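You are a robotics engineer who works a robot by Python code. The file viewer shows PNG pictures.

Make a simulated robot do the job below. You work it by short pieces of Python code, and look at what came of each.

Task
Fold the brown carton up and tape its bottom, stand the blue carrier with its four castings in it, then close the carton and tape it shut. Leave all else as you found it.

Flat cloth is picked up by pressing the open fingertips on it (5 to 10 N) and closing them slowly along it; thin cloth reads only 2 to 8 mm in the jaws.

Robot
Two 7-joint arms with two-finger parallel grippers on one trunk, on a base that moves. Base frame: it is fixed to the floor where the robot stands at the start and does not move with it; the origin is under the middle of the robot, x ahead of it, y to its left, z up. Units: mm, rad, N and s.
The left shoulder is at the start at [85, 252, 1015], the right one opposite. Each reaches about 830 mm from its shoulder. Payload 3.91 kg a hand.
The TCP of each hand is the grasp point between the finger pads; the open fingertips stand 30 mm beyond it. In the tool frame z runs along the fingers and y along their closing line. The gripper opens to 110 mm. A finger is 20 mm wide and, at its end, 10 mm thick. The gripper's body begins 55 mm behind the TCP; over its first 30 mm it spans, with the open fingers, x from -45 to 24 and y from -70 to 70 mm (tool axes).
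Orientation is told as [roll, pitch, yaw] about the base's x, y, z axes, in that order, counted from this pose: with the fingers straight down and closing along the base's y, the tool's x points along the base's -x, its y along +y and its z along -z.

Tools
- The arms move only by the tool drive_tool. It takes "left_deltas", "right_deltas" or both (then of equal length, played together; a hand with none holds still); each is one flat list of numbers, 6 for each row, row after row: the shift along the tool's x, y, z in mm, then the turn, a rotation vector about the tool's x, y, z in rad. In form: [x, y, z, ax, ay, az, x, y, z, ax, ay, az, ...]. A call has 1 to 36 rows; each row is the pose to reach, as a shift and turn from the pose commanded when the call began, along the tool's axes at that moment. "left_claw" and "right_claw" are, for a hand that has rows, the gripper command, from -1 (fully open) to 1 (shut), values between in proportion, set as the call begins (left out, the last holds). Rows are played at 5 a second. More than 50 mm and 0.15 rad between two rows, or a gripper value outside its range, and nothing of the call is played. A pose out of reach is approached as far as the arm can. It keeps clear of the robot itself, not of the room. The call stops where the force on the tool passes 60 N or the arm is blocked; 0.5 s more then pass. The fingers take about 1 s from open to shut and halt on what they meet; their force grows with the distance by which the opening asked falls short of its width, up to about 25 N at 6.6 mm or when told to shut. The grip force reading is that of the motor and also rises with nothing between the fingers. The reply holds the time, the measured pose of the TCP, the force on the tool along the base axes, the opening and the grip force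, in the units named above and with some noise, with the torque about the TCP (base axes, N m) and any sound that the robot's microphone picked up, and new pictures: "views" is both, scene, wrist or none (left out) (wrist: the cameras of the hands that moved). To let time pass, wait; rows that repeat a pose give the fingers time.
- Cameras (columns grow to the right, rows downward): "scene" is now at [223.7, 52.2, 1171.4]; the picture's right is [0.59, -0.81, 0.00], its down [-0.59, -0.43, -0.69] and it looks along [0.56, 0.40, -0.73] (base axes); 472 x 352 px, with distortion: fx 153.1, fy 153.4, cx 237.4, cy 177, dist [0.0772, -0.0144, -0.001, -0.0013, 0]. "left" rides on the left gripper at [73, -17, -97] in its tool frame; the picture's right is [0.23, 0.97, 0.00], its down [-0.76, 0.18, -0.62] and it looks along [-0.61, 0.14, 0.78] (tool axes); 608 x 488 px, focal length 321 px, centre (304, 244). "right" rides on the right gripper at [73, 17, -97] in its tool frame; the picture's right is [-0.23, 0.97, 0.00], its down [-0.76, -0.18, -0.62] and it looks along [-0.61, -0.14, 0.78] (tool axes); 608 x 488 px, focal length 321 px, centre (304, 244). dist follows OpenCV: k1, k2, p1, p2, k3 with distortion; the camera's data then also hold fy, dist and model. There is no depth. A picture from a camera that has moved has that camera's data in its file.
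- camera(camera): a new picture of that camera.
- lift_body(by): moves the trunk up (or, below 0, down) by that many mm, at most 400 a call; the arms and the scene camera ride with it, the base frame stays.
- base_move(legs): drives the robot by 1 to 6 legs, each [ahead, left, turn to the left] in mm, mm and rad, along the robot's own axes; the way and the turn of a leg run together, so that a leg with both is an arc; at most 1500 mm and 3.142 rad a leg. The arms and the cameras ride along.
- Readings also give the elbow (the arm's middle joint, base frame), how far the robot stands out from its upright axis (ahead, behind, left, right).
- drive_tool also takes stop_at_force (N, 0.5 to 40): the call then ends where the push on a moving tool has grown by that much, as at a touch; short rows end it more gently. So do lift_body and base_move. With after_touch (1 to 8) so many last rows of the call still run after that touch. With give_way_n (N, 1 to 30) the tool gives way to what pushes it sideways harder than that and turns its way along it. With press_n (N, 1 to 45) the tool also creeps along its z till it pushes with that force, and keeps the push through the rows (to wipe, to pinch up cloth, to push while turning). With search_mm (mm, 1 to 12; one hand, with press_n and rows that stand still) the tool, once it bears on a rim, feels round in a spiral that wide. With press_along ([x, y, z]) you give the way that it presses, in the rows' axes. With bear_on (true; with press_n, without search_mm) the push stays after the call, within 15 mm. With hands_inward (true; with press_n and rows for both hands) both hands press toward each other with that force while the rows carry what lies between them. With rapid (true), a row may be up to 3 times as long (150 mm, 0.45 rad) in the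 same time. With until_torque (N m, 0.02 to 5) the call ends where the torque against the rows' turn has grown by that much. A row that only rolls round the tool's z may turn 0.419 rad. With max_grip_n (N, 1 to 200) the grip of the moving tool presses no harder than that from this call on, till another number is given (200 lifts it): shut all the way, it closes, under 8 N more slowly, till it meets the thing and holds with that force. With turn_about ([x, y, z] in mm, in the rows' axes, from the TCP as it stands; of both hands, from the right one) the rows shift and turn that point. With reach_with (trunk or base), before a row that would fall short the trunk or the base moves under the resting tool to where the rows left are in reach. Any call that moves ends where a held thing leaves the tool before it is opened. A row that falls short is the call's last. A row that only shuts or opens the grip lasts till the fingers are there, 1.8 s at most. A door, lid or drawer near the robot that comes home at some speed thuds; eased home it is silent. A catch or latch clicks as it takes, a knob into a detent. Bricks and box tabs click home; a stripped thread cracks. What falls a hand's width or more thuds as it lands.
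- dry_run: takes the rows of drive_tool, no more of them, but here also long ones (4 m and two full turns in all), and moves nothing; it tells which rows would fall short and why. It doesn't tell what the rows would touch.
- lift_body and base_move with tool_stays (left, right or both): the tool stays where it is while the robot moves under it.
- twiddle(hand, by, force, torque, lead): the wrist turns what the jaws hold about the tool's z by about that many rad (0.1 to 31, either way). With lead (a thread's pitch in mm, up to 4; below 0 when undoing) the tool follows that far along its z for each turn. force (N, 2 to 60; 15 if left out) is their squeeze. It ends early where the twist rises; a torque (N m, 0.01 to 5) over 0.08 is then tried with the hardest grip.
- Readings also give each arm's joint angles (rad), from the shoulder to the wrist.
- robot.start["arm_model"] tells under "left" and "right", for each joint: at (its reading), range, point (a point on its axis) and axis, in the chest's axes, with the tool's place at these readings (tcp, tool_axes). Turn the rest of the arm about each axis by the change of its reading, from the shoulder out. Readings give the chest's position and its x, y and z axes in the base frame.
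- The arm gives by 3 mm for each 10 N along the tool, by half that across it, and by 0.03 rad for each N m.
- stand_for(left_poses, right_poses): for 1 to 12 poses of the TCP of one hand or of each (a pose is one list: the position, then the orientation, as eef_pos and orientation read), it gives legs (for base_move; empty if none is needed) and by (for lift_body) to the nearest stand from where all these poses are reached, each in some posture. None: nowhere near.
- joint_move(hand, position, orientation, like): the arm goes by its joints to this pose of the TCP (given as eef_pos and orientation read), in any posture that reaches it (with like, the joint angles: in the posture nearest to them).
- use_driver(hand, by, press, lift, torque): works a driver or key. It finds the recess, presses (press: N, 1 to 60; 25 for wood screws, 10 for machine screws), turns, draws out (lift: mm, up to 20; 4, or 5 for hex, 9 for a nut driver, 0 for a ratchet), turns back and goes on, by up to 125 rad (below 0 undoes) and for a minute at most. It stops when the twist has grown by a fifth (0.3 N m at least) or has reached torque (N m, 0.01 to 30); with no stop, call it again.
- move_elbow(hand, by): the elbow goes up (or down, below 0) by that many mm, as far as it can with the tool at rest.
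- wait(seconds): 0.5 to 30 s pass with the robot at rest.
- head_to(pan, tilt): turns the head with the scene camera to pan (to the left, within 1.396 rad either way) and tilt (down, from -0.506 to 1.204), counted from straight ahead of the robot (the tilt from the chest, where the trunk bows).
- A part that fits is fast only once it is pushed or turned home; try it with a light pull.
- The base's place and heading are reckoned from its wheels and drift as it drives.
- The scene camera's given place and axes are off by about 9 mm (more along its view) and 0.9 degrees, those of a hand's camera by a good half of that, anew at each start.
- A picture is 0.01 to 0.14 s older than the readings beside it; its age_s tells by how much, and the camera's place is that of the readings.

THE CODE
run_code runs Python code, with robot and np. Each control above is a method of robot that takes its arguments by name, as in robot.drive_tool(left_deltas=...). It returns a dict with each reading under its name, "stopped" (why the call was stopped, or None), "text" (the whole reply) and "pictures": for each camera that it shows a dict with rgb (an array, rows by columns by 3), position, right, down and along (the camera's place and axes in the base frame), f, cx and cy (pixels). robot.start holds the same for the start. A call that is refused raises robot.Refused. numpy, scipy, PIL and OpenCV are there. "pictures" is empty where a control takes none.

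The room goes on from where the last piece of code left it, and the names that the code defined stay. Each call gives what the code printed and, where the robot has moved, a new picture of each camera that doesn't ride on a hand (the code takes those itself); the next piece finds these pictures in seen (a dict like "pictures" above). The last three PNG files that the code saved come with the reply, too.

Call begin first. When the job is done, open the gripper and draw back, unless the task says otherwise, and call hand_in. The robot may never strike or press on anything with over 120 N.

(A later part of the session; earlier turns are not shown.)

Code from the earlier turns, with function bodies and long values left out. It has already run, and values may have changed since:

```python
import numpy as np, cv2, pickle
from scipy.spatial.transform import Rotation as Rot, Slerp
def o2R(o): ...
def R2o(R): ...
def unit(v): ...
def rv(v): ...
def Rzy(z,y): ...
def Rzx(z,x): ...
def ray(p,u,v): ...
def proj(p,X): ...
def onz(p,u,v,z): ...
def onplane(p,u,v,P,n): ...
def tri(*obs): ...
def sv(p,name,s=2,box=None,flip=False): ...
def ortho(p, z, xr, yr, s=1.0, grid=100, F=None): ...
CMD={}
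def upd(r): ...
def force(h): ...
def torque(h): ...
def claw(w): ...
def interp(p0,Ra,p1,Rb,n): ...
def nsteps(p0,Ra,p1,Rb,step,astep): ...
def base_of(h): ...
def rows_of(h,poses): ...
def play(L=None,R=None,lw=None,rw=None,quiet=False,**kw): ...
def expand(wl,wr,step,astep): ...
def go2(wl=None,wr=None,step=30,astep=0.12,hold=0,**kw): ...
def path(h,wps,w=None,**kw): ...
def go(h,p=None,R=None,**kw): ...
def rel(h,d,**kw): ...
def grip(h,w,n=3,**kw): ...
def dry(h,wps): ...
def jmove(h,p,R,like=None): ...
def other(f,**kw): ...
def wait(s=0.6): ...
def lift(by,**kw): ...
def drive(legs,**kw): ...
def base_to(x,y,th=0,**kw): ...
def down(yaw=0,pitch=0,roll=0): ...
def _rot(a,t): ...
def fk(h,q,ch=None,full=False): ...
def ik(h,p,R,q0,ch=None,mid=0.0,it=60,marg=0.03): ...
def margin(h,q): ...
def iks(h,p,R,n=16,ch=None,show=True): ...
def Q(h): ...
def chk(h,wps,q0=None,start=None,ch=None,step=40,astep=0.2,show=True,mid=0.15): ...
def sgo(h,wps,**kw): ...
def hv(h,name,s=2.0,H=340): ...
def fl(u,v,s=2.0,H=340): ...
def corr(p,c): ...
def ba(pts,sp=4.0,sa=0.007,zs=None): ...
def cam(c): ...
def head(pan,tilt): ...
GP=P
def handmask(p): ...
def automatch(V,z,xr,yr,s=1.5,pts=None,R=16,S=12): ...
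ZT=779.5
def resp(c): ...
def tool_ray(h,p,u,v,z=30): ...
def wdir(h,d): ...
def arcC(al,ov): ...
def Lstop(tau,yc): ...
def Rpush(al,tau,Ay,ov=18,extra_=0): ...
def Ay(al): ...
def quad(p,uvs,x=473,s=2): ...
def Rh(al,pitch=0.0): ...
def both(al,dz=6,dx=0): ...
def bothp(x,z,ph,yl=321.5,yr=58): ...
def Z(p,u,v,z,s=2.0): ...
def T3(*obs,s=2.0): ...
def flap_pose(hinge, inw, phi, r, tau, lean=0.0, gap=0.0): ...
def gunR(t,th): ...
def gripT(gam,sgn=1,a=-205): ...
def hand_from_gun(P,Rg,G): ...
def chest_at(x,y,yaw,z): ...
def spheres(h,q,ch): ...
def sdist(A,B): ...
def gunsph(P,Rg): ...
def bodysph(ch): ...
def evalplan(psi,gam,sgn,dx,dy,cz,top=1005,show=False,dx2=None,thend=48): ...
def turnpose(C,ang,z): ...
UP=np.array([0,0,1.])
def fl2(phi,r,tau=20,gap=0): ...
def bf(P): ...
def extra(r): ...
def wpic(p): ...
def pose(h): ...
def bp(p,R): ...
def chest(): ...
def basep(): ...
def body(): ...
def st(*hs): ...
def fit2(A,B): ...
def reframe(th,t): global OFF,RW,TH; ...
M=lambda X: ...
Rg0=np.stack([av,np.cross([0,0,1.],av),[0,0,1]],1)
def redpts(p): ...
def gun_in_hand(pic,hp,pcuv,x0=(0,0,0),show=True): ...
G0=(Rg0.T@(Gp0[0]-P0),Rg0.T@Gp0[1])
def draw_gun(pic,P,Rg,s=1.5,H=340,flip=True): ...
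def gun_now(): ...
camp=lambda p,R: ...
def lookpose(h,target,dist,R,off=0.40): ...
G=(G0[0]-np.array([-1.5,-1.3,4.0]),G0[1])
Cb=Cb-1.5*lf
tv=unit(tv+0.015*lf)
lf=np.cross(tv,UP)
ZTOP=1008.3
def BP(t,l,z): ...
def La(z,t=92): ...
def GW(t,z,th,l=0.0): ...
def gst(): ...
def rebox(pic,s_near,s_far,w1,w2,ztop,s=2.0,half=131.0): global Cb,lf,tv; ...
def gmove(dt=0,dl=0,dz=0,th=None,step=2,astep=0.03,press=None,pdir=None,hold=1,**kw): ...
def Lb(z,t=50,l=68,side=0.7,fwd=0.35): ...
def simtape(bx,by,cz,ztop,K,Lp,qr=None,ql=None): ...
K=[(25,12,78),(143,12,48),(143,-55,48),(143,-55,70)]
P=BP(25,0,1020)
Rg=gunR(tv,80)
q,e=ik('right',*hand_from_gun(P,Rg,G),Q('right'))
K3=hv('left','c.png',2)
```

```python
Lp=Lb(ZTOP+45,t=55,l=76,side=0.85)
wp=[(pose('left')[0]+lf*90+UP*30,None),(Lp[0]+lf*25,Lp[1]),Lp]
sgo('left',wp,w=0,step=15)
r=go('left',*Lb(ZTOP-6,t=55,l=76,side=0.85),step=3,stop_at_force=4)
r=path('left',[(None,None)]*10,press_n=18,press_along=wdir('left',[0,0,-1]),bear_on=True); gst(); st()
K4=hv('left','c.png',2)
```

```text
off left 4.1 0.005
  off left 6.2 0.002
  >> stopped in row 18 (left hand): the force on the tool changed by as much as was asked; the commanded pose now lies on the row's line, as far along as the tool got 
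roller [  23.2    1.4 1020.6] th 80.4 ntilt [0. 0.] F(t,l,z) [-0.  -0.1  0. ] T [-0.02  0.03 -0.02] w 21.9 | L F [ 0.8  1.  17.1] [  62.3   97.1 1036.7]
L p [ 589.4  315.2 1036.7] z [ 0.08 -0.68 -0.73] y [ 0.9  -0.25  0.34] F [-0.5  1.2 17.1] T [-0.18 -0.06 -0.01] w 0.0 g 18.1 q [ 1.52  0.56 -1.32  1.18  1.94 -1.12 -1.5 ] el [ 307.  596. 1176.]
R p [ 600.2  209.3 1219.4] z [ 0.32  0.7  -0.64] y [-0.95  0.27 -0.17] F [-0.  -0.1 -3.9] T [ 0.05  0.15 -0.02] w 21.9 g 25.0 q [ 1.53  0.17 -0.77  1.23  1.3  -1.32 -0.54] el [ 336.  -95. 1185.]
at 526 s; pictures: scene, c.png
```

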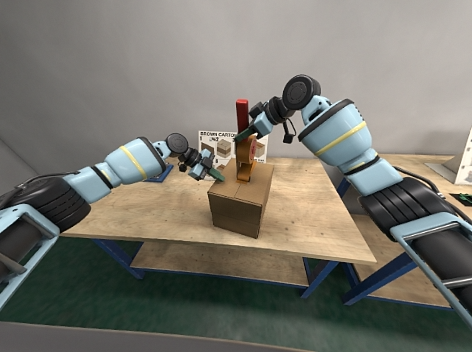

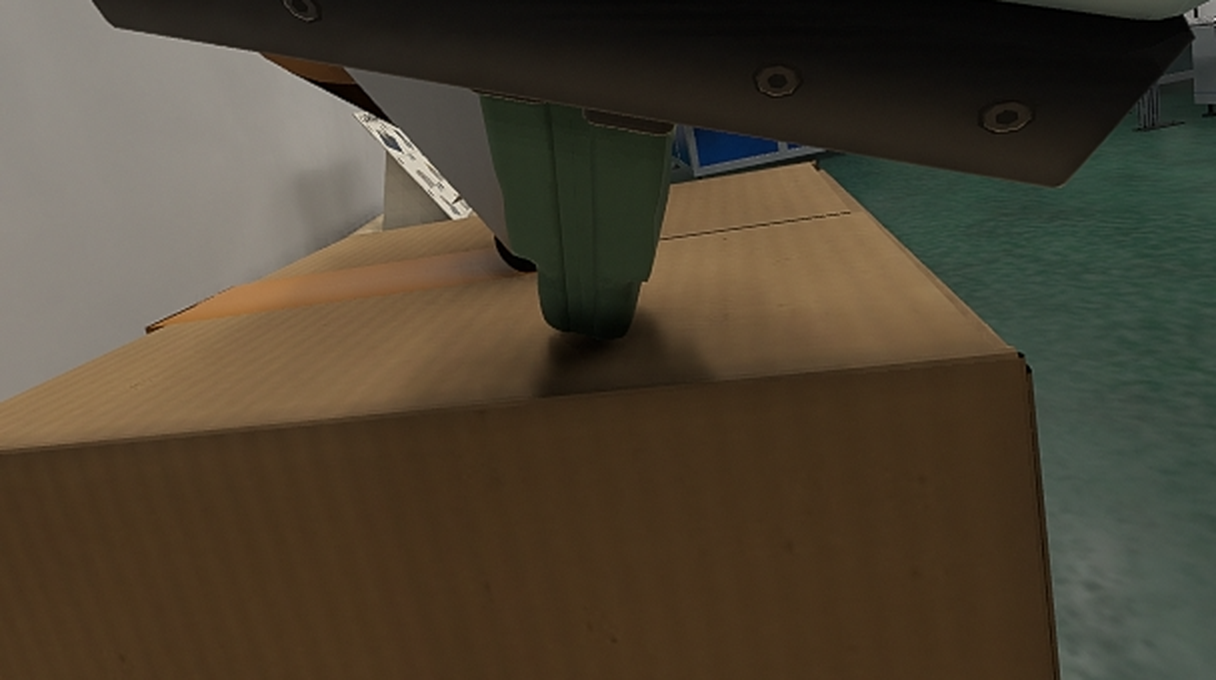

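```python
simtape(-7,194,1245,ZTOP,[(124,12,45),(143,0,38),(143,-55,38)],pose('left'),ql=Q('left'))
gmove(press=7,pdir=-UP,hold=5)
gmove(dt=50,dl=1,th=62,press=7,pdir=-UP,step=2.5,astep=0.02,hold=1)
t=bf(gun_now()[0])[0]
gmove(dt=122-t,th=45,press=6,pdir=-UP,step=2.5,astep=0.02,hold=1); st('right')
sv(cam('scene'),'a.png',6,box=(180,130,300,240)); K4=hv('left','c.png',1.5)
```

```text
124 12 45 0 0 [ 1.52  0.29 -1.21  2.27  0.54 -1.42  0.12] [ 1.51  0.57 -1.24  1.25  1.86 -1.14 -1.45] 51 67
   143 0 38 0 0 [ 1.56  0.25 -1.42  2.36  0.33 -1.5   0.24] [ 1.48  0.56 -1.18  1.25  1.82 -1.17 -1.45] 59 30
   143 -55 38 0 0 [ 1.45  0.27 -1.53  2.34  0.15 -1.43  0.25] [ 1.46  0.55 -1.15  1.25  1.79 -1.19 -1.44] 56 35
roller [  22.6    0.7 1018.7] th 80.1 ntilt [-0.1 -0.2] F(t,l,z) [0.5 0.1 7.8] T [ 0.03 -0.07  0.  ] w 21.9 | L F [ 2.1  1.9 19.1] [  62.3   97.1 1036.7]
  >> None heard: rip, rip
roller [  69.2    1.7 1018.7] th 60.9 ntilt [0.1 0. ] F(t,l,z) [-0.1  0.3 10. ] T [-0.03 -0.81 -0.03] w 21.9 | L F [ 1.4  1.  18. ] [  62.3   96.9 1036.7]
  >> None heard: rip, rip
roller [ 124.3    1.8 1018.8] th 45.6 ntilt [-0.1  0.2] F(t,l,z) [0.2 0.4 5.7] T [-0.09 -0.63  0.01] w 21.9 | L F [ 1.8  0.8 17.5] [  62.3   96.9 1036.7]
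R p [ 394.2  269.4 1182.4] z [ 0.65  0.61 -0.46] y [-0.68  0.19 -0.7 ] F [-0.1  0.4  1.8] T [-0.03 -0.37  0.01] w 21.9 g 25.4 q [ 1.35  0.24 -1.09  2.22  0.52 -1.44 -0.04] el [ 310. -111. 1118.]
at 537 s; pictures: scene, a.png, c.png
```

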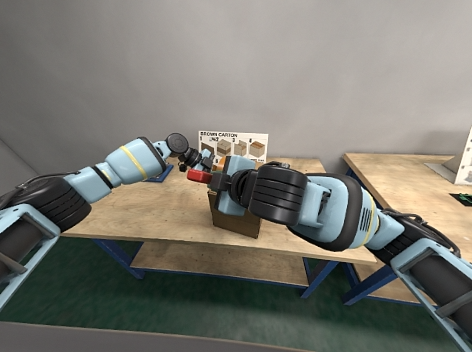

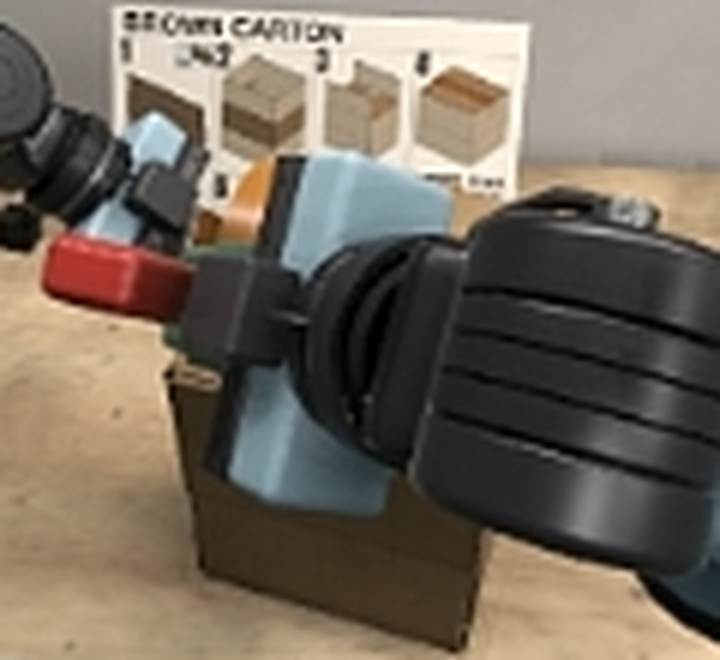

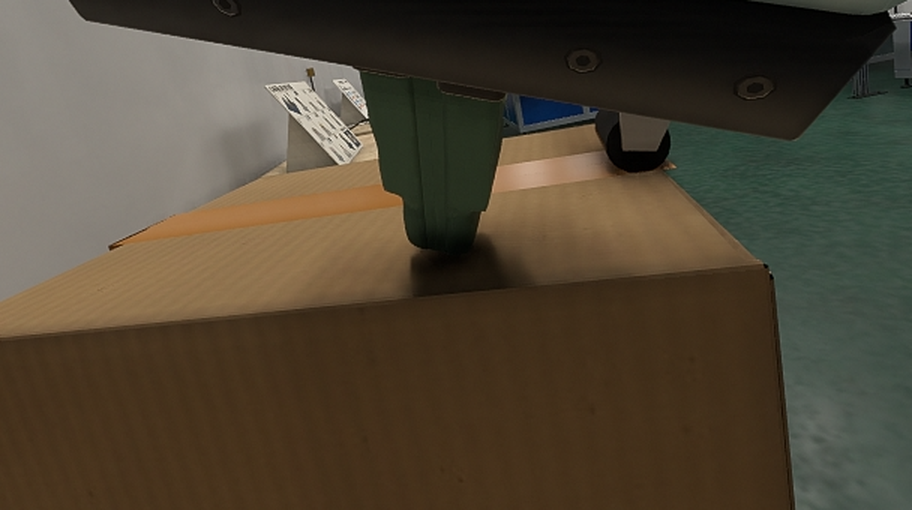

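```python
gmove(dt=4,th=39,press=5,pdir=-UP,step=1.5,astep=0.02,hold=2)
for a0 in (0,30,60):
    am=np.radians(a0+15); ch_=2*16*np.sin(np.radians(15))
    gmove(dt=ch_*np.cos(am),dz=-ch_*np.sin(am),press=4.0,pdir=-tv*np.sin(am)-UP*np.cos(am),step=1.2,hold=3)
K4=hv('left','b.png',1.5)
gmove(dz=-20,press=4.2,pdir=-tv,step=1.5,hold=2)
z=bf(gun_now()[0])[2]
gmove(dz=953-z,press=4.2,pdir=-tv,step=1.5,hold=2)
sv(cam('scene'),'a.png',6,box=(180,150,300,260)); VR=hv('right','c.png',1.5)
```

```text
roller [ 127.3    2.8 1017.5] th 38.4 ntilt [ 0.2 -0.4] F(t,l,z) [1.3 0.  7.6] T [-0.01 -0.85 -0.01] w 21.9 | L F [ 0.4  1.  17.8] [  62.3   96.9 1036.7]
roller [ 139.8    1.7 1011.7] th 39.7 ntilt [-0.  -0.5] F(t,l,z) [ 4.8 -0.3  6.6] T [-0.08 -0.13  0.02] w 21.9 | L F [ 0.9  0.2 16.4] [  62.3   96.9 1036.7]
  >> None heard: rip
roller [144.9   0.7 997.4] th 41.3 ntilt [-0.1  0.2] F(t,l,z) [4.5 0.1 1.4] T [0.03 0.65 0.04] w 22.2 | L F [ 0.9  0.1 17.5] [  62.3   96.9 1036.7]
roller [145.3   1.3 988.2] th 41.2 ntilt [-0.1  0.1] F(t,l,z) [ 3.4 -0.1 -0.5] T [0.05 0.61 0.07] w 22.2 | L F [ 1.5 -0.1 19.4] [  62.2   96.9 1036.7]
  >> None heard: rip, rip
roller [145.7   2.  967.8] th 41.1 ntilt [-0.1  0.1] F(t,l,z) [3.1 0.3 0.5] T [0.   0.61 0.1 ] w 22.2 | L F [ 0.4  0.1 18.8] [  62.2   96.9 1036.7]
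roller [145.2   1.4 952.5] th 41.1 ntilt [-0.2  0.1] F(t,l,z) [3.3 0.5 0.3] T [-0.02  0.54  0.07] w 22.2 | L F [ 0.6  0.3 18.5] [  62.2   96.9 1036.7]
at 552 s; pictures: scene, b.png, a.png, c.png
```

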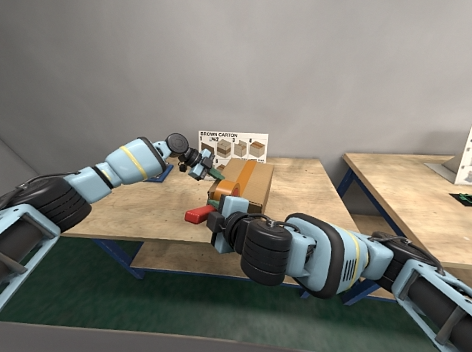

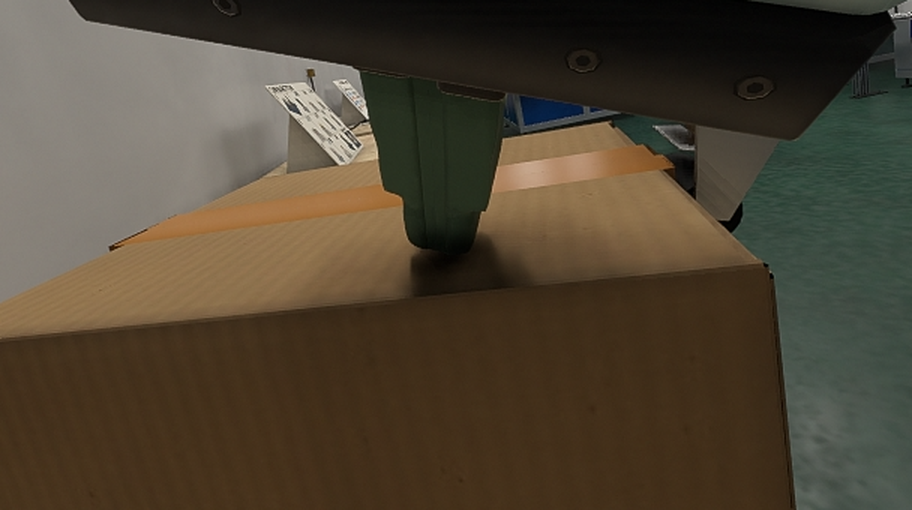

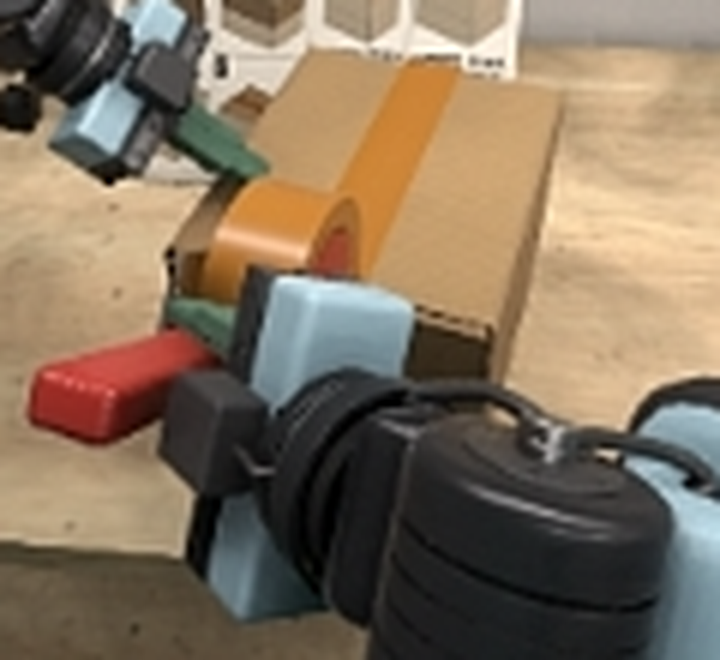

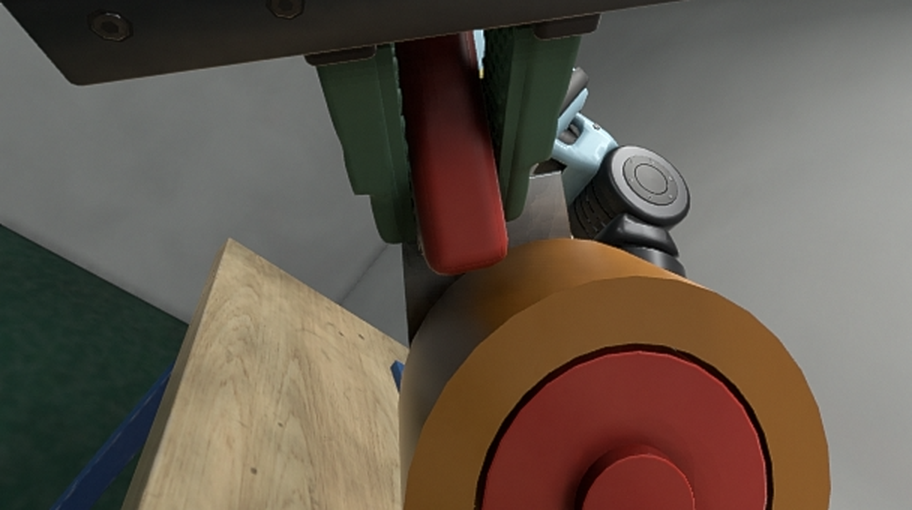

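```python
for th in (46,51,56,61):
    r=gmove(th=th,press=4.2,pdir=-tv,astep=0.02,hold=3)
    if 'heard' in r['text']: break
sv(cam('scene'),'a.png',6,box=(180,150,300,260))
```

```text
roller [145.6   1.9 954.6] th 45.5 ntilt [-0.1  0.1] F(t,l,z) [ 1.6 -0.5  0.2] T [0.01 0.38 0.04] w 22.2 | L F [ 2.5  0.4 18.1] [  62.1   96.9 1036.7]
  >> None heard: snap
roller [146.4   2.3 956.3] th 50.8 ntilt [ 0.1 -0.4] F(t,l,z) [ 3.2 -0.2  1.6] T [0.05 0.29 0.1 ] w 22.2 | L F [ 2.1  1.5 17.8] [  62.1   96.9 1036.7]
at 555 s; pictures: scene, a.png
```

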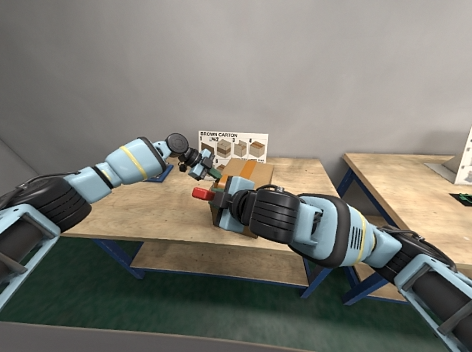

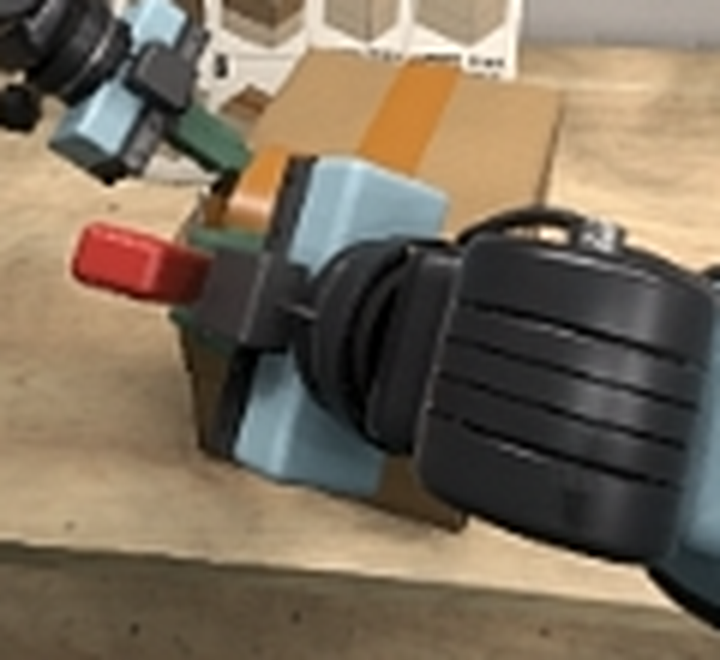

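```python
gmove(dt=12,step=3,hold=2)
gmove(dt=15,dl=-30,th=65,step=5,astep=0.04,hold=1)
sgo('right',[GW(150,1000,85,l=-200)],step=15); gst()
sv(cam('scene'),'a.png',6,box=(180,150,300,260))
```

```text
roller [153.7   2.8 957.9] th 50.3 ntilt [ 0.1 -0.3] F(t,l,z) [-0.4 -0.3 -0.3] T [-0.03 -0.03 -0.01] w 22.2 | L F [ 2.9  0.4 20. ] [  62.1   96.9 1036.6]
roller [170.3 -27.4 956.9] th 64.3 ntilt [-0.1  0.1] F(t,l,z) [-0.6  0.1  0.2] T [0.04 0.05 0.  ] w 22.2 | L F [ 2.3  0.5 19. ] [  62.1   96.9 1036.6]
roller [ 147.4 -201.6 1002. ] th 84.0 ntilt [ 0.3 -0. ] F(t,l,z) [0.  0.5 0.3] T [ 0.04 -0.01  0.03] w 22.0 | L F [ 1.3  0.4 18.7] [  62.1   96.8 1036.7]
at 563 s; pictures: scene, a.png
```

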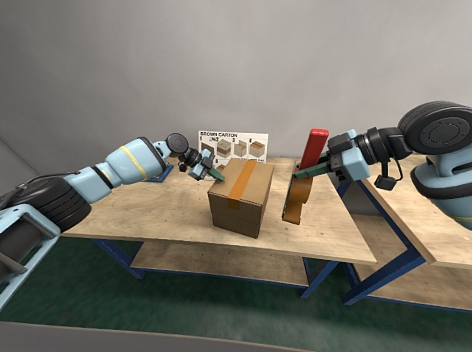

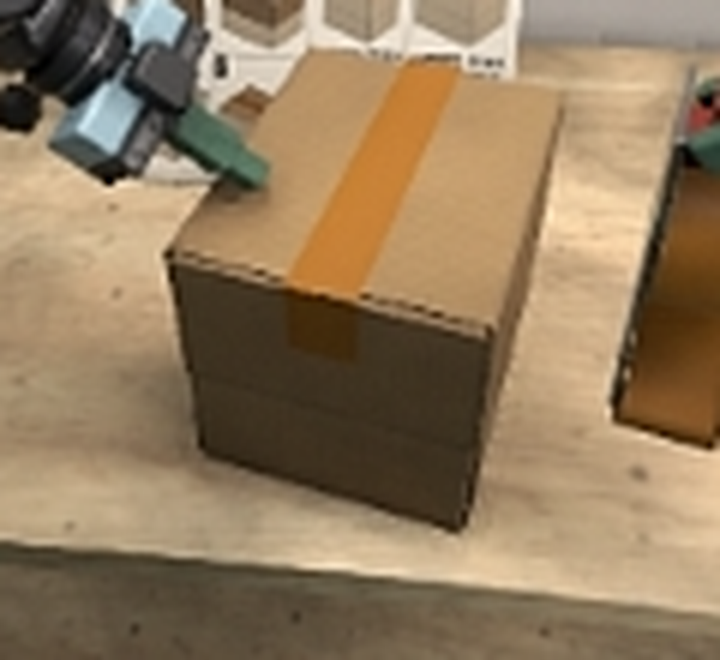

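```python
CMD['left']=None
rel('left',[0,0,12],step=3); rel('left',[0,20,60],step=15,w=110)
lp=lookpose('left',BP(131,0,975),260,Rzx(unit(-tv*0.8-UP*0.6-lf*0.15),[0,0,-1])); print(lp[0])
try:
    sgo('left',[([480,380,1130],down(yaw=-0.6,pitch=-0.7)),lp]); wait(0.4); K5=hv('left','a.png',2)
except RuntimeError as e: print(e)
st()
```

```text
off left 9.4 0.014
[ 375.125  288.522 1036.425]
  chk l [ 480.  380. 1130.] err 0.0 m 0.4 [ 1.67  1.   -1.33  2.12  1.23 -1.13  0.58] el [ 222.  710. 1226.]
  chk l [ 375.  289. 1036.] err 6.0 m 0.03 [ 1.3   0.8  -1.47  2.48  0.29 -1.34  1.25] el [ 243.  663. 1127.]
not reachable
L p [ 589.3  335.  1096.7] z [ 0.07 -0.67 -0.74] y [ 0.9  -0.27  0.33] F [-0.2 -0.5  0.2] T [0.02 0.02 0.  ] w 110.0 g 0.0 q [ 1.61  0.59 -1.27  1.2   1.95 -1.24 -1.45] el [ 304.  608. 1200.]
R p [ 440.    45.3 1197.6] z [ 0.28  0.72 -0.64] y [-0.96  0.28 -0.1 ] F [ 0.   0.6 -3.6] T [ 0.04  0.13 -0.02] w 22.0 g 25.1 q [ 1.22  0.77 -0.56  2.03  1.58 -1.4  -0.3 ] el [ 231. -275. 1130.]
at 566 s; pictures: scene
```

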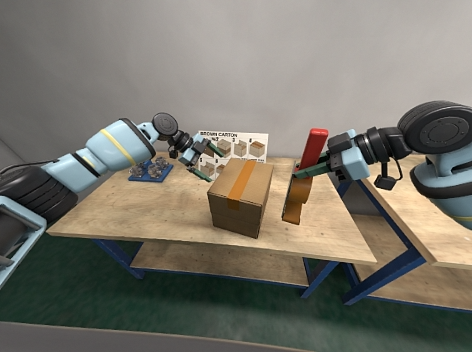

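```python
lp=lookpose('left',BP(131,0,975),250,Rzx(unit(-tv*0.55-UP*0.8-lf*0.3),[0,0,-1]+0.5*tv)); print(lp[0])
sgo('left',[([480,380,1130],down(yaw=-0.6,pitch=-0.6)),lp]); wait(0.4); K5=hv('left','a.png',2)
```

```text
[ 415.869  297.779 1066.197]
Traceback (most recent call last):
  File "code112", line 3, in <module>
    sgo('left',[([480,380,1130],down(yaw=-0.6,pitch=-0.6)),lp]); wait(0.4); K5=hv('left','a.png',2)
                                                                 ~~~~^^^^^
Refused: 0.4 is not a number from 0.5 to 30
at 570 s; pictures: scene
```

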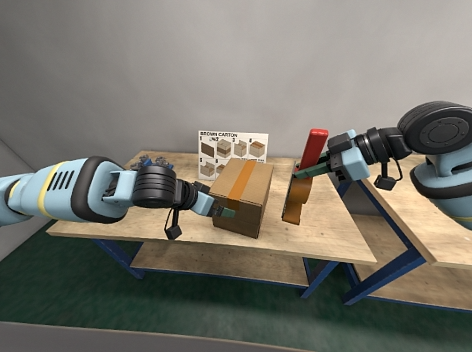

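```python
K5=hv('left','a.png',2)
sgo('left',[([450,480,1200],down(yaw=-0.6,pitch=-0.6))])
sgo('right',[GW(60,1090,90,l=-260)],step=20)
base_to(0,-40,0); base_to(140,-40,0); body(); st()
Rflat=Rg0@G[1]; Rn=pose('right')[1]; print(Rot.from_matrix(Rn.T@Rflat).as_rotvec())
Pput=np.array([775,25,807.5]); pp=hand_from_gun(Pput,Rg0,G0)
wp=[([700,-220,1180],None),([720,-220,1130],Rn@rv([0,0,1.4])),([pp[0][0],-190,1020],pp[1])]
chk('right',wp)
```

```text
base [139.614 -38.828  -0.005] chest [ 137.  -40. 1248.] travel [-496.0, 18.0] t 579.6
L p [ 595.5  246.2 1201.4] z [ 0.46 -0.31 -0.83] y [ 0.55  0.83 -0.  ] F [ 0.2 -0.1 -0.4] T [-0.01  0.02 -0.04] w 110.0 g 0.0 q [ 1.92  1.22 -1.37  2.07  1.61 -1.27  0.3 ] el [ 299.  513. 1268.]
R p [ 673.8 -274.  1287.6] z [ 0.21  0.73 -0.65] y [-0.96  0.27 -0.02] F [ 0.5  1.1 -3.9] T [-0.02  0.11 -0.03] w 22.0 g 25.0 q [ 1.52  0.68 -0.55  1.44  1.74 -1.66 -0.56] el [ 422. -489. 1199.]
[0.23  0.444 2.81 ]
  chk r [ 700. -220. 1180.] err 0.0 m 0.43 [ 1.4   0.69 -0.77  1.49  1.72 -1.37 -0.64] el [ 415. -488. 1165.]
  chk r [ 720. -220. 1130.] err 0.0 m 0.66 [ 1.4   0.7  -0.92  1.4   1.78 -1.24  0.64] el [ 414. -489. 1163.]
  chk r [ 772. -190. 1020.] err 0.0 m 0.34 [ 1.57  0.19 -1.14  0.38  1.84 -1.54  1.54] el [ 484. -330. 1191.]
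at 580 s; pictures: scene, a.png
```

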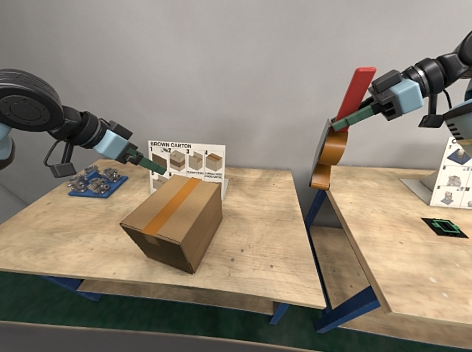

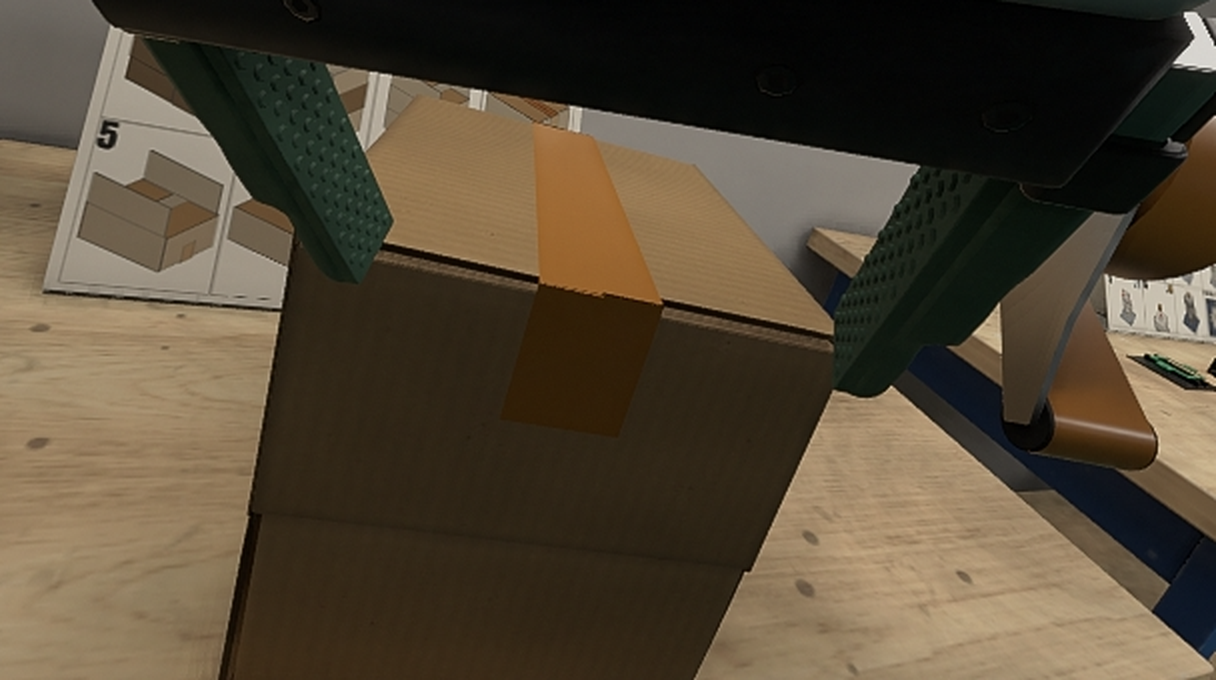

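```python
sgo('left',[([480,380,1330],None)])
Pput=np.array([770,5,807.5]); pp=hand_from_gun(Pput,Rg0,G0)
sgo('right',[([680,-230,1230],None),([690,-230,1200],Rn@rv([0,0,1.4])),([700,-230,1150],pp[1])],step=20,astep=0.1)
lift(-160); body()
sgo('right',[(pp[0]+[0,0,60],pp[1]),(pp[0]+[0,0,12],pp[1])],step=12)
r=go('right',pp[0]-[0,0,6],pp[1],step=1.5,stop_at_force=3.5); wait(0.6); st('right')
VR=hv('right','a.png',1.5)
```

```text
base [139.81  -38.869  -0.005] chest [ 198.  -40. 1082.] travel [-336.0, 178.0] t 591.9
  off right 4.8 0.004
  >> stopped in row 11 (right hand): the force on the tool changed by as much as was asked; the commanded pose now lies on the row's line, as far along as the tool got 
R p [ 765.8 -193.9  813.2] z [-0.1   0.64 -0.76] y [ 0.99  0.15 -0.  ] F [-0.7 -0.3 -2.5] T [-0.27 -0.17  0.01] w 22.0 g 25.0 q [ 1.56  0.4  -0.74  1.05  1.51 -1.58  1.84] el [ 491. -406.  926.]
at 599 s; pictures: scene, a.png
```

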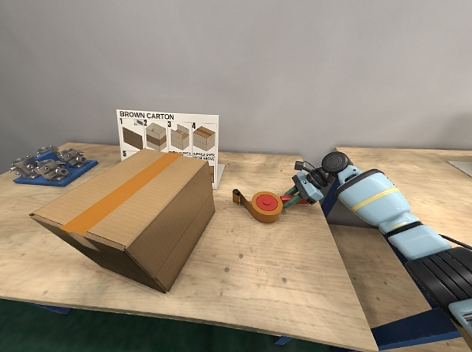

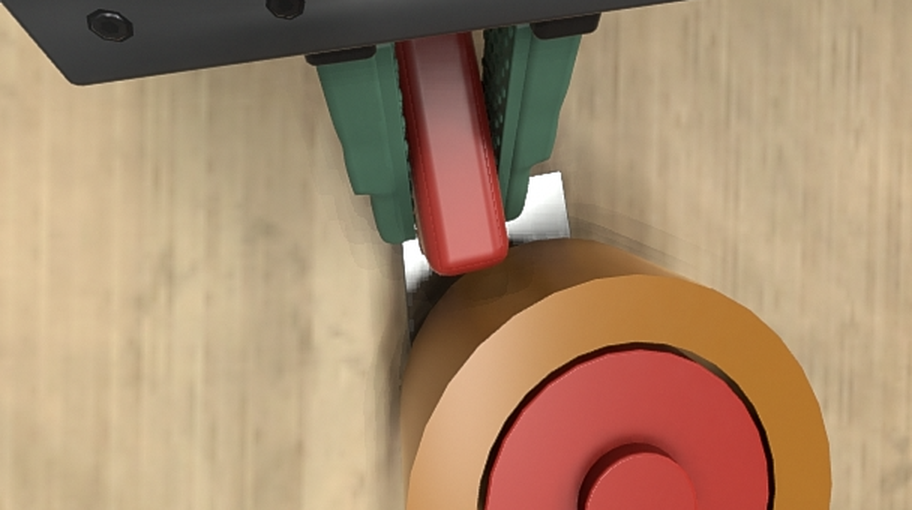

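```python
rel('right',[0,0,-1],hold=2); st('right'); Gput=pose('right')
grip('right',60,n=4); rel('right',-Gput[1][:,2]*50+UP*30,step=10); sgo('right',[([720,-230,1050],None)],w=110)
def flip_poses(C,ang,half,t=None):
    t=tv if t is None else t; l=np.cross(t,UP); Rr=rv(l*np.radians(ang))
    RL=Rr@Rzx(-l,-UP); RR=Rr@Rzx(l,-UP)
    return (np.array(C)+l*(half+30),RL),(np.array(C)-l*(half+30),RR)
for bx,by,yaw,cz in [(60,300,-0.26,1100),(100,260,-0.13,1100),(120,230,0,1100),(60,300,-0.26,1180),(140,330,-0.26,1100)]:
  c2=chest_at(bx,by,yaw,cz)
  for sg in (1,-1):
    out=[]
    for i,h in enumerate(('left','right')):
        q=np.array([1.5,0.9,-1.2,1.6,2.0,-0.9,-1.6]); E=0;M=9;qs=[]
        for z,ang in [(908,0),(990,0),(990,45),(990,90),(990,135),(990,180),(880,180)]:
            q,e=ik(h,*flip_poses(BP(0,0,z),sg*ang,107)[i],q,c2,mid=0.3,it=40); E=max(E,e);M=min(M,margin(h,q)); qs.append(q)
        out.append((round(E),round(M,2),qs[0].round(2),qs[-1].round(2),round(spheres(h,qs[-1],c2)@[0,0,1,-1]).min() if False else (spheres(h,qs[-1],c2)@[0,0,1,-1]).min().round(0)))
    print(bx,by,yaw,cz,sg,*out)
```

```text
R p [ 765.4 -194.   813.1] z [-0.1   0.64 -0.76] y [ 0.99  0.16 -0.  ] F [ 0.3  0.3 -0.1] T [-0.25 -0.19  0.01] w 22.0 g 24.9 q [ 1.56  0.4  -0.74  1.06  1.51 -1.57  1.84] el [ 490. -403.  922.]
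  off right 5.8 0.012
60 300 -0.26 1100 1 (0, 0.53, array([ 1.21,  0.6 , -0.51,  1.28,  2.31, -1.37, -1.43]), array([ 1.14,  0.48, -0.34,  1.22,  2.15, -1.48,  1.71]), np.float64(794.0)) (0, 0.66, array([ 1.2 ,  0.49, -0.61,  1.43,  2.2 , -1.1 , -1.34]), array([ 1.1 ,  0.36, -0.43,  1.37,  2.03, -1.23,  1.8 ]), np.float64(773.0))
60 300 -0.26 1100 -1 (431, 0.03, array([ 1.21,  0.6 , -0.51,  1.28,  2.31, -1.37, -1.43]), array([ 1.21,  0.2 ,  0.31,  1.96,  1.73, -1.92, -2.97]), np.float64(788.0)) (365, 0.03, array([ 1.2 ,  0.49, -0.61,  1.43,  2.2 , -1.1 , -1.34]), array([ 1.8 ,  0.69, -1.75,  1.37,  0.19,  0.89, -2.1 ]), np.float64(822.0))
100 260 -0.13 1100 1 (0, 0.52, array([ 1.22,  0.56, -0.58,  1.33,  2.32, -1.39, -1.42]), array([ 1.15,  0.46, -0.44,  1.27,  2.18, -1.49,  1.72]), np.float64(792.0)) (0, 0.61, array([ 0.97,  0.71, -0.55,  1.79,  2.22, -0.87, -1.29]), array([ 0.84,  0.52, -0.34,  1.74,  2.02, -1.05,  1.89]), np.float64(752.0))
100 260 -0.13 1100 -1 (420, 0.03, array([ 1.22,  0.56, -0.58,  1.33,  2.32, -1.39, -1.42]), array([ 1.15,  0.12,  0.31,  2.01,  1.82, -1.98, -2.97]), np.float64(772.0)) (111, 0.03, array([ 0.97,  0.71, -0.55,  1.79,  2.22, -0.87, -1.29]), array([ 1.65,  0.95, -1.62,  1.74,  0.16,  0.66, -2.17]), np.float64(822.0))
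120 230 0 1100 1 (0, 0.47, array([ 1.3 ,  0.47, -0.66,  1.26,  2.32, -1.46, -1.43]), array([ 1.23,  0.4 , -0.55,  1.19,  2.21, -1.54,  1.68]), np.float64(797.0)) (0, 0.39, array([ 0.74,  0.86, -0.43,  2.  ,  2.25, -0.7 , -1.3 ]), array([ 0.62,  0.64, -0.23,  1.95,  2.03, -0.91,  1.91]), np.float64(754.0))
120 230 0 1100 -1 (427, 0.03, array([ 1.3 ,  0.47, -0.66,  1.26,  2.32, -1.46, -1.43]), array([ 1.17,  0.07,  0.24,  1.97,  1.86, -1.98, -2.97]), np.float64(774.0)) (55, 0.03, array([ 0.74,  0.86, -0.43,  2.  ,  2.25, -0.7 , -1.3 ]), array([ 1.45,  1.14, -1.46,  1.95,  0.19,  0.53, -2.27]), np.float64(822.0))
60 300 -0.26 1180 1 (0, 0.42, array([ 1.11,  0.48, -0.55,  0.93,  2.27, -1.49, -1.67]), array([ 1.09,  0.38, -0.39,  0.81,  2.1 , -1.59,  1.43]), np.float64(819.0)) (0, 0.66, array([ 1.05,  0.37, -0.6 ,  1.13,  2.19, -1.22, -1.58]), array([ 1.  ,  0.26, -0.43,  1.03,  2.02, -1.34,  1.53]), np.float64(811.0))
60 300 -0.26 1180 -1 (510, 0.03, array([ 1.11,  0.48, -0.55,  0.93,  2.27, -1.49, -1.67]), array([ 0.78, -0.05,  0.33,  1.97,  1.54, -1.98, -2.97]), np.float64(806.0)) (399, 0.03, array([ 1.05,  0.37, -0.6 ,  1.13,  2.19, -1.22, -1.58]), array([ 1.5 ,  0.53, -1.69,  1.03,  0.13,  1.06, -2.16]), np.float64(822.0))
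140 330 -0.26 1100 1 (0, 0.56, array([ 1.03,  0.68, -0.53,  1.66,  2.3 , -1.12, -1.35]), array([ 0.92,  0.52, -0.33,  1.61,  2.11, -1.28,  1.83]), np.float64(761.0)) (0, 0.58, array([ 1.  ,  0.7 , -0.53,  1.72,  2.29, -1.05, -1.34]), array([ 0.88,  0.52, -0.32,  1.67,  2.08, -1.22,  1.85]), np.float64(757.0))
140 330 -0.26 1100 -1 (374, 0.03, array([ 1.03,  0.68, -0.53,  1.66,  2.3 , -1.12, -1.35]), array([ 1.05,  0.01,  0.28,  2.28,  1.63, -1.98, -2.97]), np.float64(748.0)) (372, 0.03, array([ 1.  ,  0.7 , -0.53,  1.72,  2.29, -1.05, -1.34]), array([ 0.94, -0.08,  0.27,  2.34,  1.54, -1.98, -2.97]), np.float64(730.0))
at 606 s; pictures: scene
```

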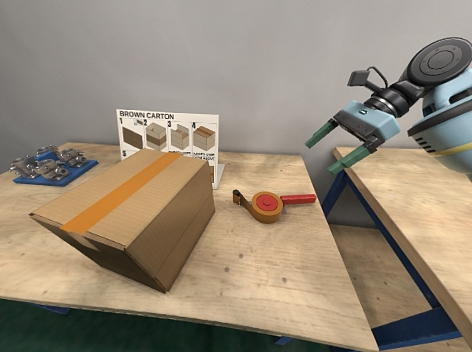

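```python
lift(105); base_to(60,300,-0.22); body(); st()
l0,r0=flip_poses(BP(0,0,908),0,107+45)
wl=[(l0[0]+[0,20,220],down(yaw=-1.8,pitch=-0.6)),(l0[0]+[0,0,60],l0[1])]; wr=[(r0[0]+[0,-20,220],down(yaw=1.3,pitch=-0.6)),(r0[0]+[0,0,60],r0[1])]
chk('left',wl+[l0]); chk('right',wr+[r0])
```

```text
base [ 58.337 286.608  -0.225] chest [  91.  281. 1192.] travel [-442.0, 72.0] t 611.8
L p [ 483.9  622.3 1275.4] z [ 0.38 -0.4  -0.83] y [ 0.72  0.69 -0.  ] F [ 0.7 -0.  -0.8] T [-0.01  0.01  0.02] w 110.0 g 0.0 q [ 1.2   1.63  0.03  2.02  2.06 -1.7   0.02] el [ 241.  844. 1221.]
R p [ 581.4  -26.  1154.2] z [ 0.04  0.65 -0.76] y [ 1.   -0.07  0.  ] F [ 0.6 -0.9  0.3] T [ 0.    0.01 -0.01] w 109.6 g 0.0 q [ 1.67  0.44 -0.55  1.19  1.62 -1.95  2.17] el [ 321. -160. 1125.]
  chk l [ 673.  400. 1128.] err 0.0 m 0.2 [-0.74  2.36  1.13  1.32  2.46 -1.29 -1.19] el [ 443.  679. 1284.]
  chk l [673. 380. 968.] err 208.9 m 0.03 [-1.12  2.17  1.25  1.5   2.83 -0.99 -1.61] el [ 428.  729. 1189.]
  chk l [673. 380. 908.] err 246.2 m 0.03 [-1.12  2.17  1.14  1.53  2.83 -0.92 -1.68] el [ 428.  728. 1186.]
  chk r [ 572.   10. 1128.] err 0.0 m 0.14 [ 1.89  0.69 -1.17  1.47  1.89 -1.48 -0.71] el [ 279. -215. 1181.]
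  chk r [572.  30. 968.] err 0.0 m 0.55 [ 1.04  0.55 -0.62  1.3   2.31 -1.17 -1.5 ] el [ 211. -169.  968.]
  chk r [572.  30. 908.] err 0.0 m 0.6 [ 0.97  0.44 -0.53  1.13  2.21 -1.28 -1.61] el [ 213. -137.  944.]
at 612 s; pictures: scene
```

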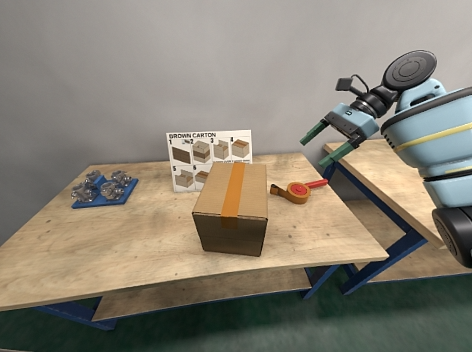

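```python
q=np.array([1.6,1.2,-0.45,1.9,1.9,-1.6,0.0]); p_,R_=fk('left',q); print(p_,R_[:,2])
jmove('left',p_,R_,like=q); st('left')
chk('left',wl+[l0])
```

```text
[ 569.281  517.578 1249.042] [ 0.277 -0.642 -0.715]
L p [ 568.4  517.7 1249.2] z [ 0.28 -0.64 -0.72] y [ 0.85  0.51 -0.12] F [ 0.5  0.7 -0.6] T [-0.01 -0.02 -0.01] w 110.0 g 0.0 q [ 1.61  1.19 -0.45  1.9   1.9  -1.61  0.01] el [ 364.  789. 1165.]
  chk l [ 673.  400. 1128.] err 0.0 m 0.33 [ 1.82  0.75 -1.    1.32  1.86 -1.68 -0.94] el [ 465.  667. 1163.]
  chk l [673. 380. 968.] err 0.0 m 0.43 [ 1.21  0.55 -0.59  0.9   2.35 -1.57 -1.61] el [ 425.  626. 1001.]
  chk l [673. 380. 908.] err 0.0 m 0.32 [ 1.21  0.44 -0.54  0.64  2.24 -1.68 -1.78] el [430. 592. 993.]
at 613 s; pictures: scene
```

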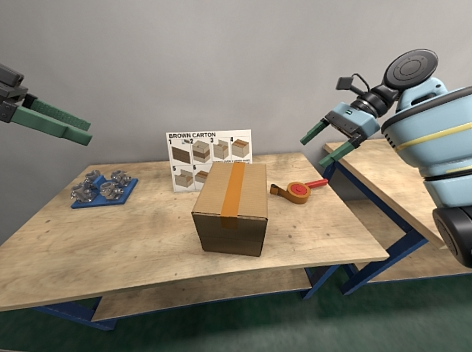

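```python
drive([[35,25,0]]); body()
l0,r0=flip_poses(BP(0,0,908),0,107+50)
wl=[(l0[0]+[0,20,200],down(yaw=-1.83,pitch=-0.45))]; wr=[(r0[0]+[0,-20,200],down(yaw=1.31,pitch=-0.45))]
assert max(chk('left',wl),chk('right',wr))<3
go2(wl,wr); wait(0.5)
VL=hv('left','a.png',2); VR=hv('right','b.png',2)
```

```text
base [100.318 303.009  -0.223] chest [ 130.  297. 1192.] travel [-441.0, 73.0] t 615.0
  chk l [ 674.  404. 1108.] err 0.0 m 0.35 [ 1.84  0.79 -1.11  1.53  1.82 -1.65 -0.82] el [ 499.  695. 1169.]
  chk r [ 571.    5. 1108.] err 0.0 m 0.13 [ 1.96  0.79 -1.29  1.63  1.87 -1.5  -0.66] el [ 291. -221. 1194.]
at 621 s; pictures: scene, a.png, b.png
```

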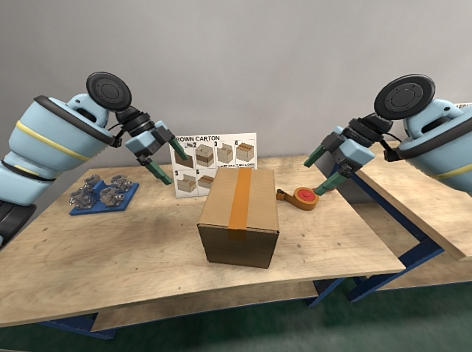

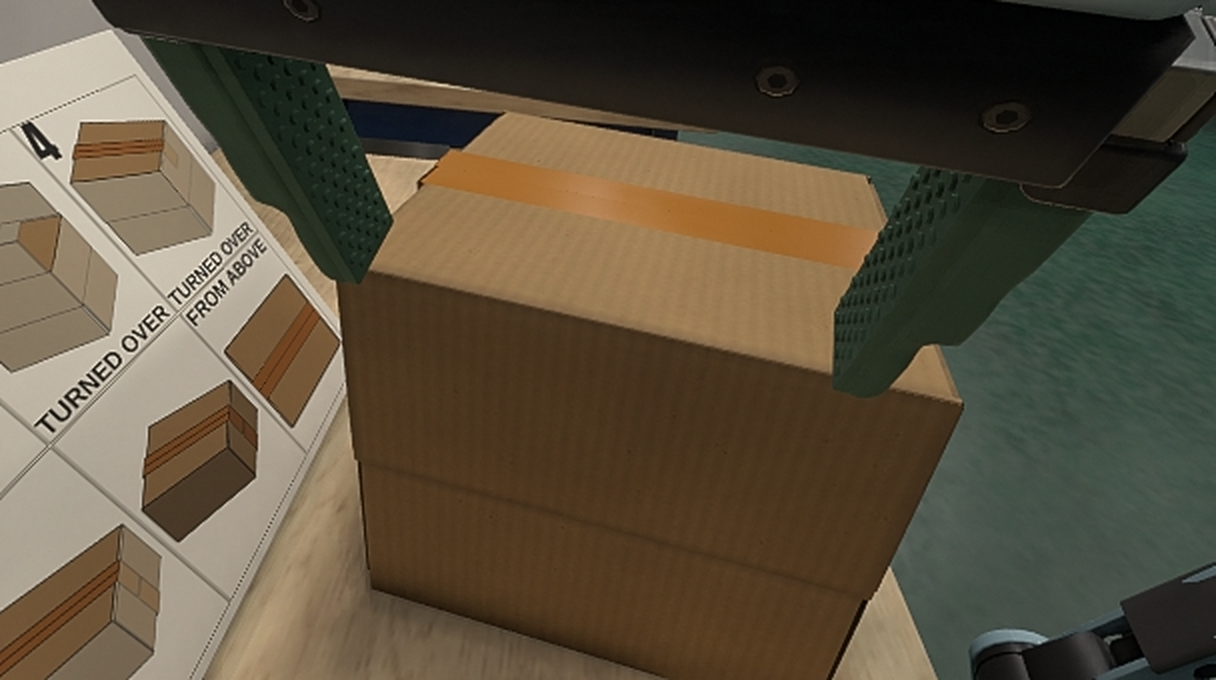

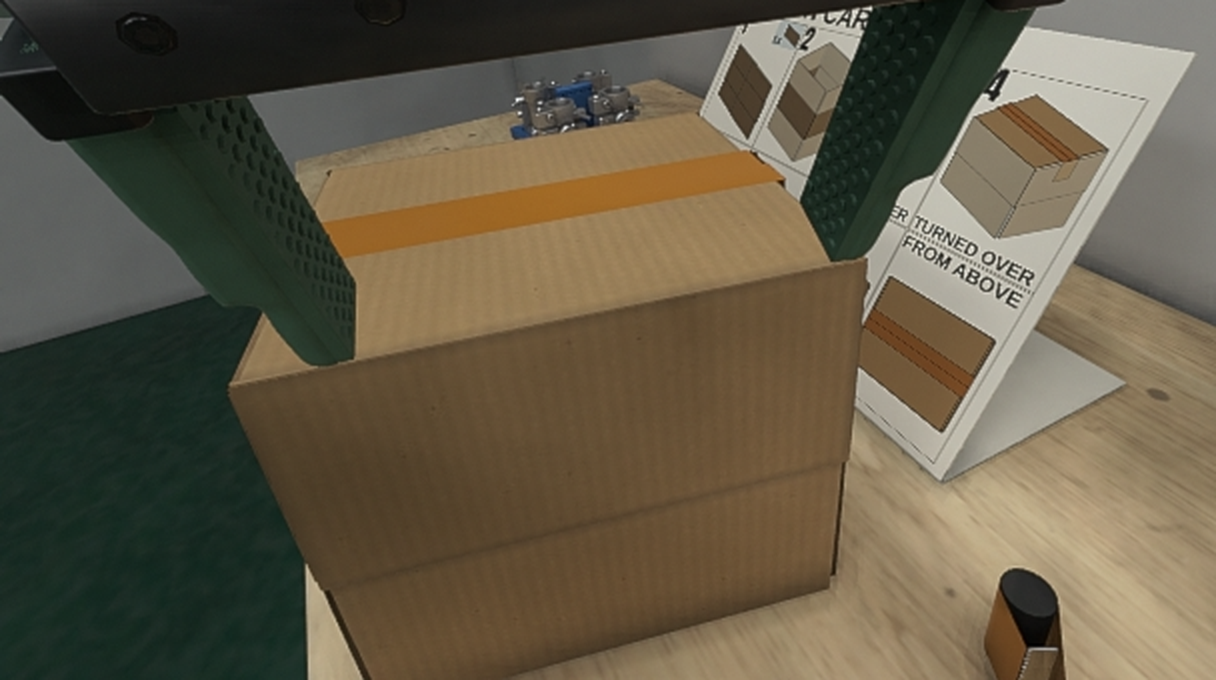

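```python
A=[Z(VR,1125,384,780),Z(VR,1158,395,ZT)]; print(A,GP['cf'],GP['k1'])
c4=[Z(VL,963,405,1005.5),Z(VR,229,388,1005.5),Z(VR,867,260,1005.5),Z(VL,371,271,1006)]
print([bf(x) for x in c4], bf(Z(VL,373,588,ZT)),bf(Z(VR,829,587,ZT)))
```

```text
[array([1019.3,   72.6,  780. ]), array([1027.3,   54.5,  779.5])] [1017.228   95.265  778.43 ] [1024.134   75.574  778.885]
[array([ 134.2,  106.5, 1005.5]), array([ 126.4, -109.6, 1005.5]), array([-132.8, -105.9, 1005.5]), array([-111.3,  106.2, 1006. ])] [-124.   109.2  779.5] [-130.  -105.2  779.5]
at 621 s; pictures: none, as the robot has not moved
```

```python
Cb=Cb+tv*1-lf*0.5; tv=unit(tv-0.006*lf); lf=np.cross(tv,UP)
l1,r1=flip_poses(BP(0,0,975),0,107+45); l0,r0=flip_poses(BP(0,0,908),0,107+30); l2,r2=flip_poses(BP(0,0,908),0,107+5)
go2([l1,l0],[r1,r0],step=20,astep=0.1); st()
print([(spheres(h,Q(h),chest())@[0,0,1,-1]).min().round(0) for h in ('left','right')])
go2([l2],[r2],step=5,stop_at_force=4,hold=1); st()
```

```text
L p [665.5 363.9 907.5] z [-0.27 -0.96  0.01] y [ 0.96 -0.27 -0.  ] F [0.7 0.1 0.4] T [0.04 0.01 0.  ] w 110.0 g 0.2 q [ 0.99  0.49 -0.49  1.07  2.24 -1.48 -1.64] el [424. 638. 951.]
R p [577.8  44.7 906.1] z [ 0.27  0.96 -0.  ] y [-0.96  0.27  0.  ] F [ 0.4 -0.4 -0.1] T [0.03 0.   0.02] w 109.6 g 0.0 q [ 0.88  0.51 -0.5   1.29  2.22 -1.26 -1.58] el [ 219. -133.  933.]
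[np.float64(811.0), np.float64(810.0)]
L p [658.6 341.1 908.2] z [-0.27 -0.96 -0.01] y [ 0.96 -0.27 -0.  ] F [-0.1 -0.5  0.9] T [-0.   -0.01  0.01] w 110.0 g 0.1 q [ 0.98  0.47 -0.5   1.11  2.21 -1.44 -1.61] el [423. 635. 948.]
R p [582.4  66.1 909.9] z [ 0.26  0.96 -0.  ] y [-0.96  0.26 -0.01] F [ 0.3  0.4 -0.6] T [-0.01  0.    0.01] w 109.6 g 0.1 q [ 0.88  0.49 -0.53  1.33  2.21 -1.2  -1.57] el [ 222. -130.  934.]
at 626 s; pictures: scene
```

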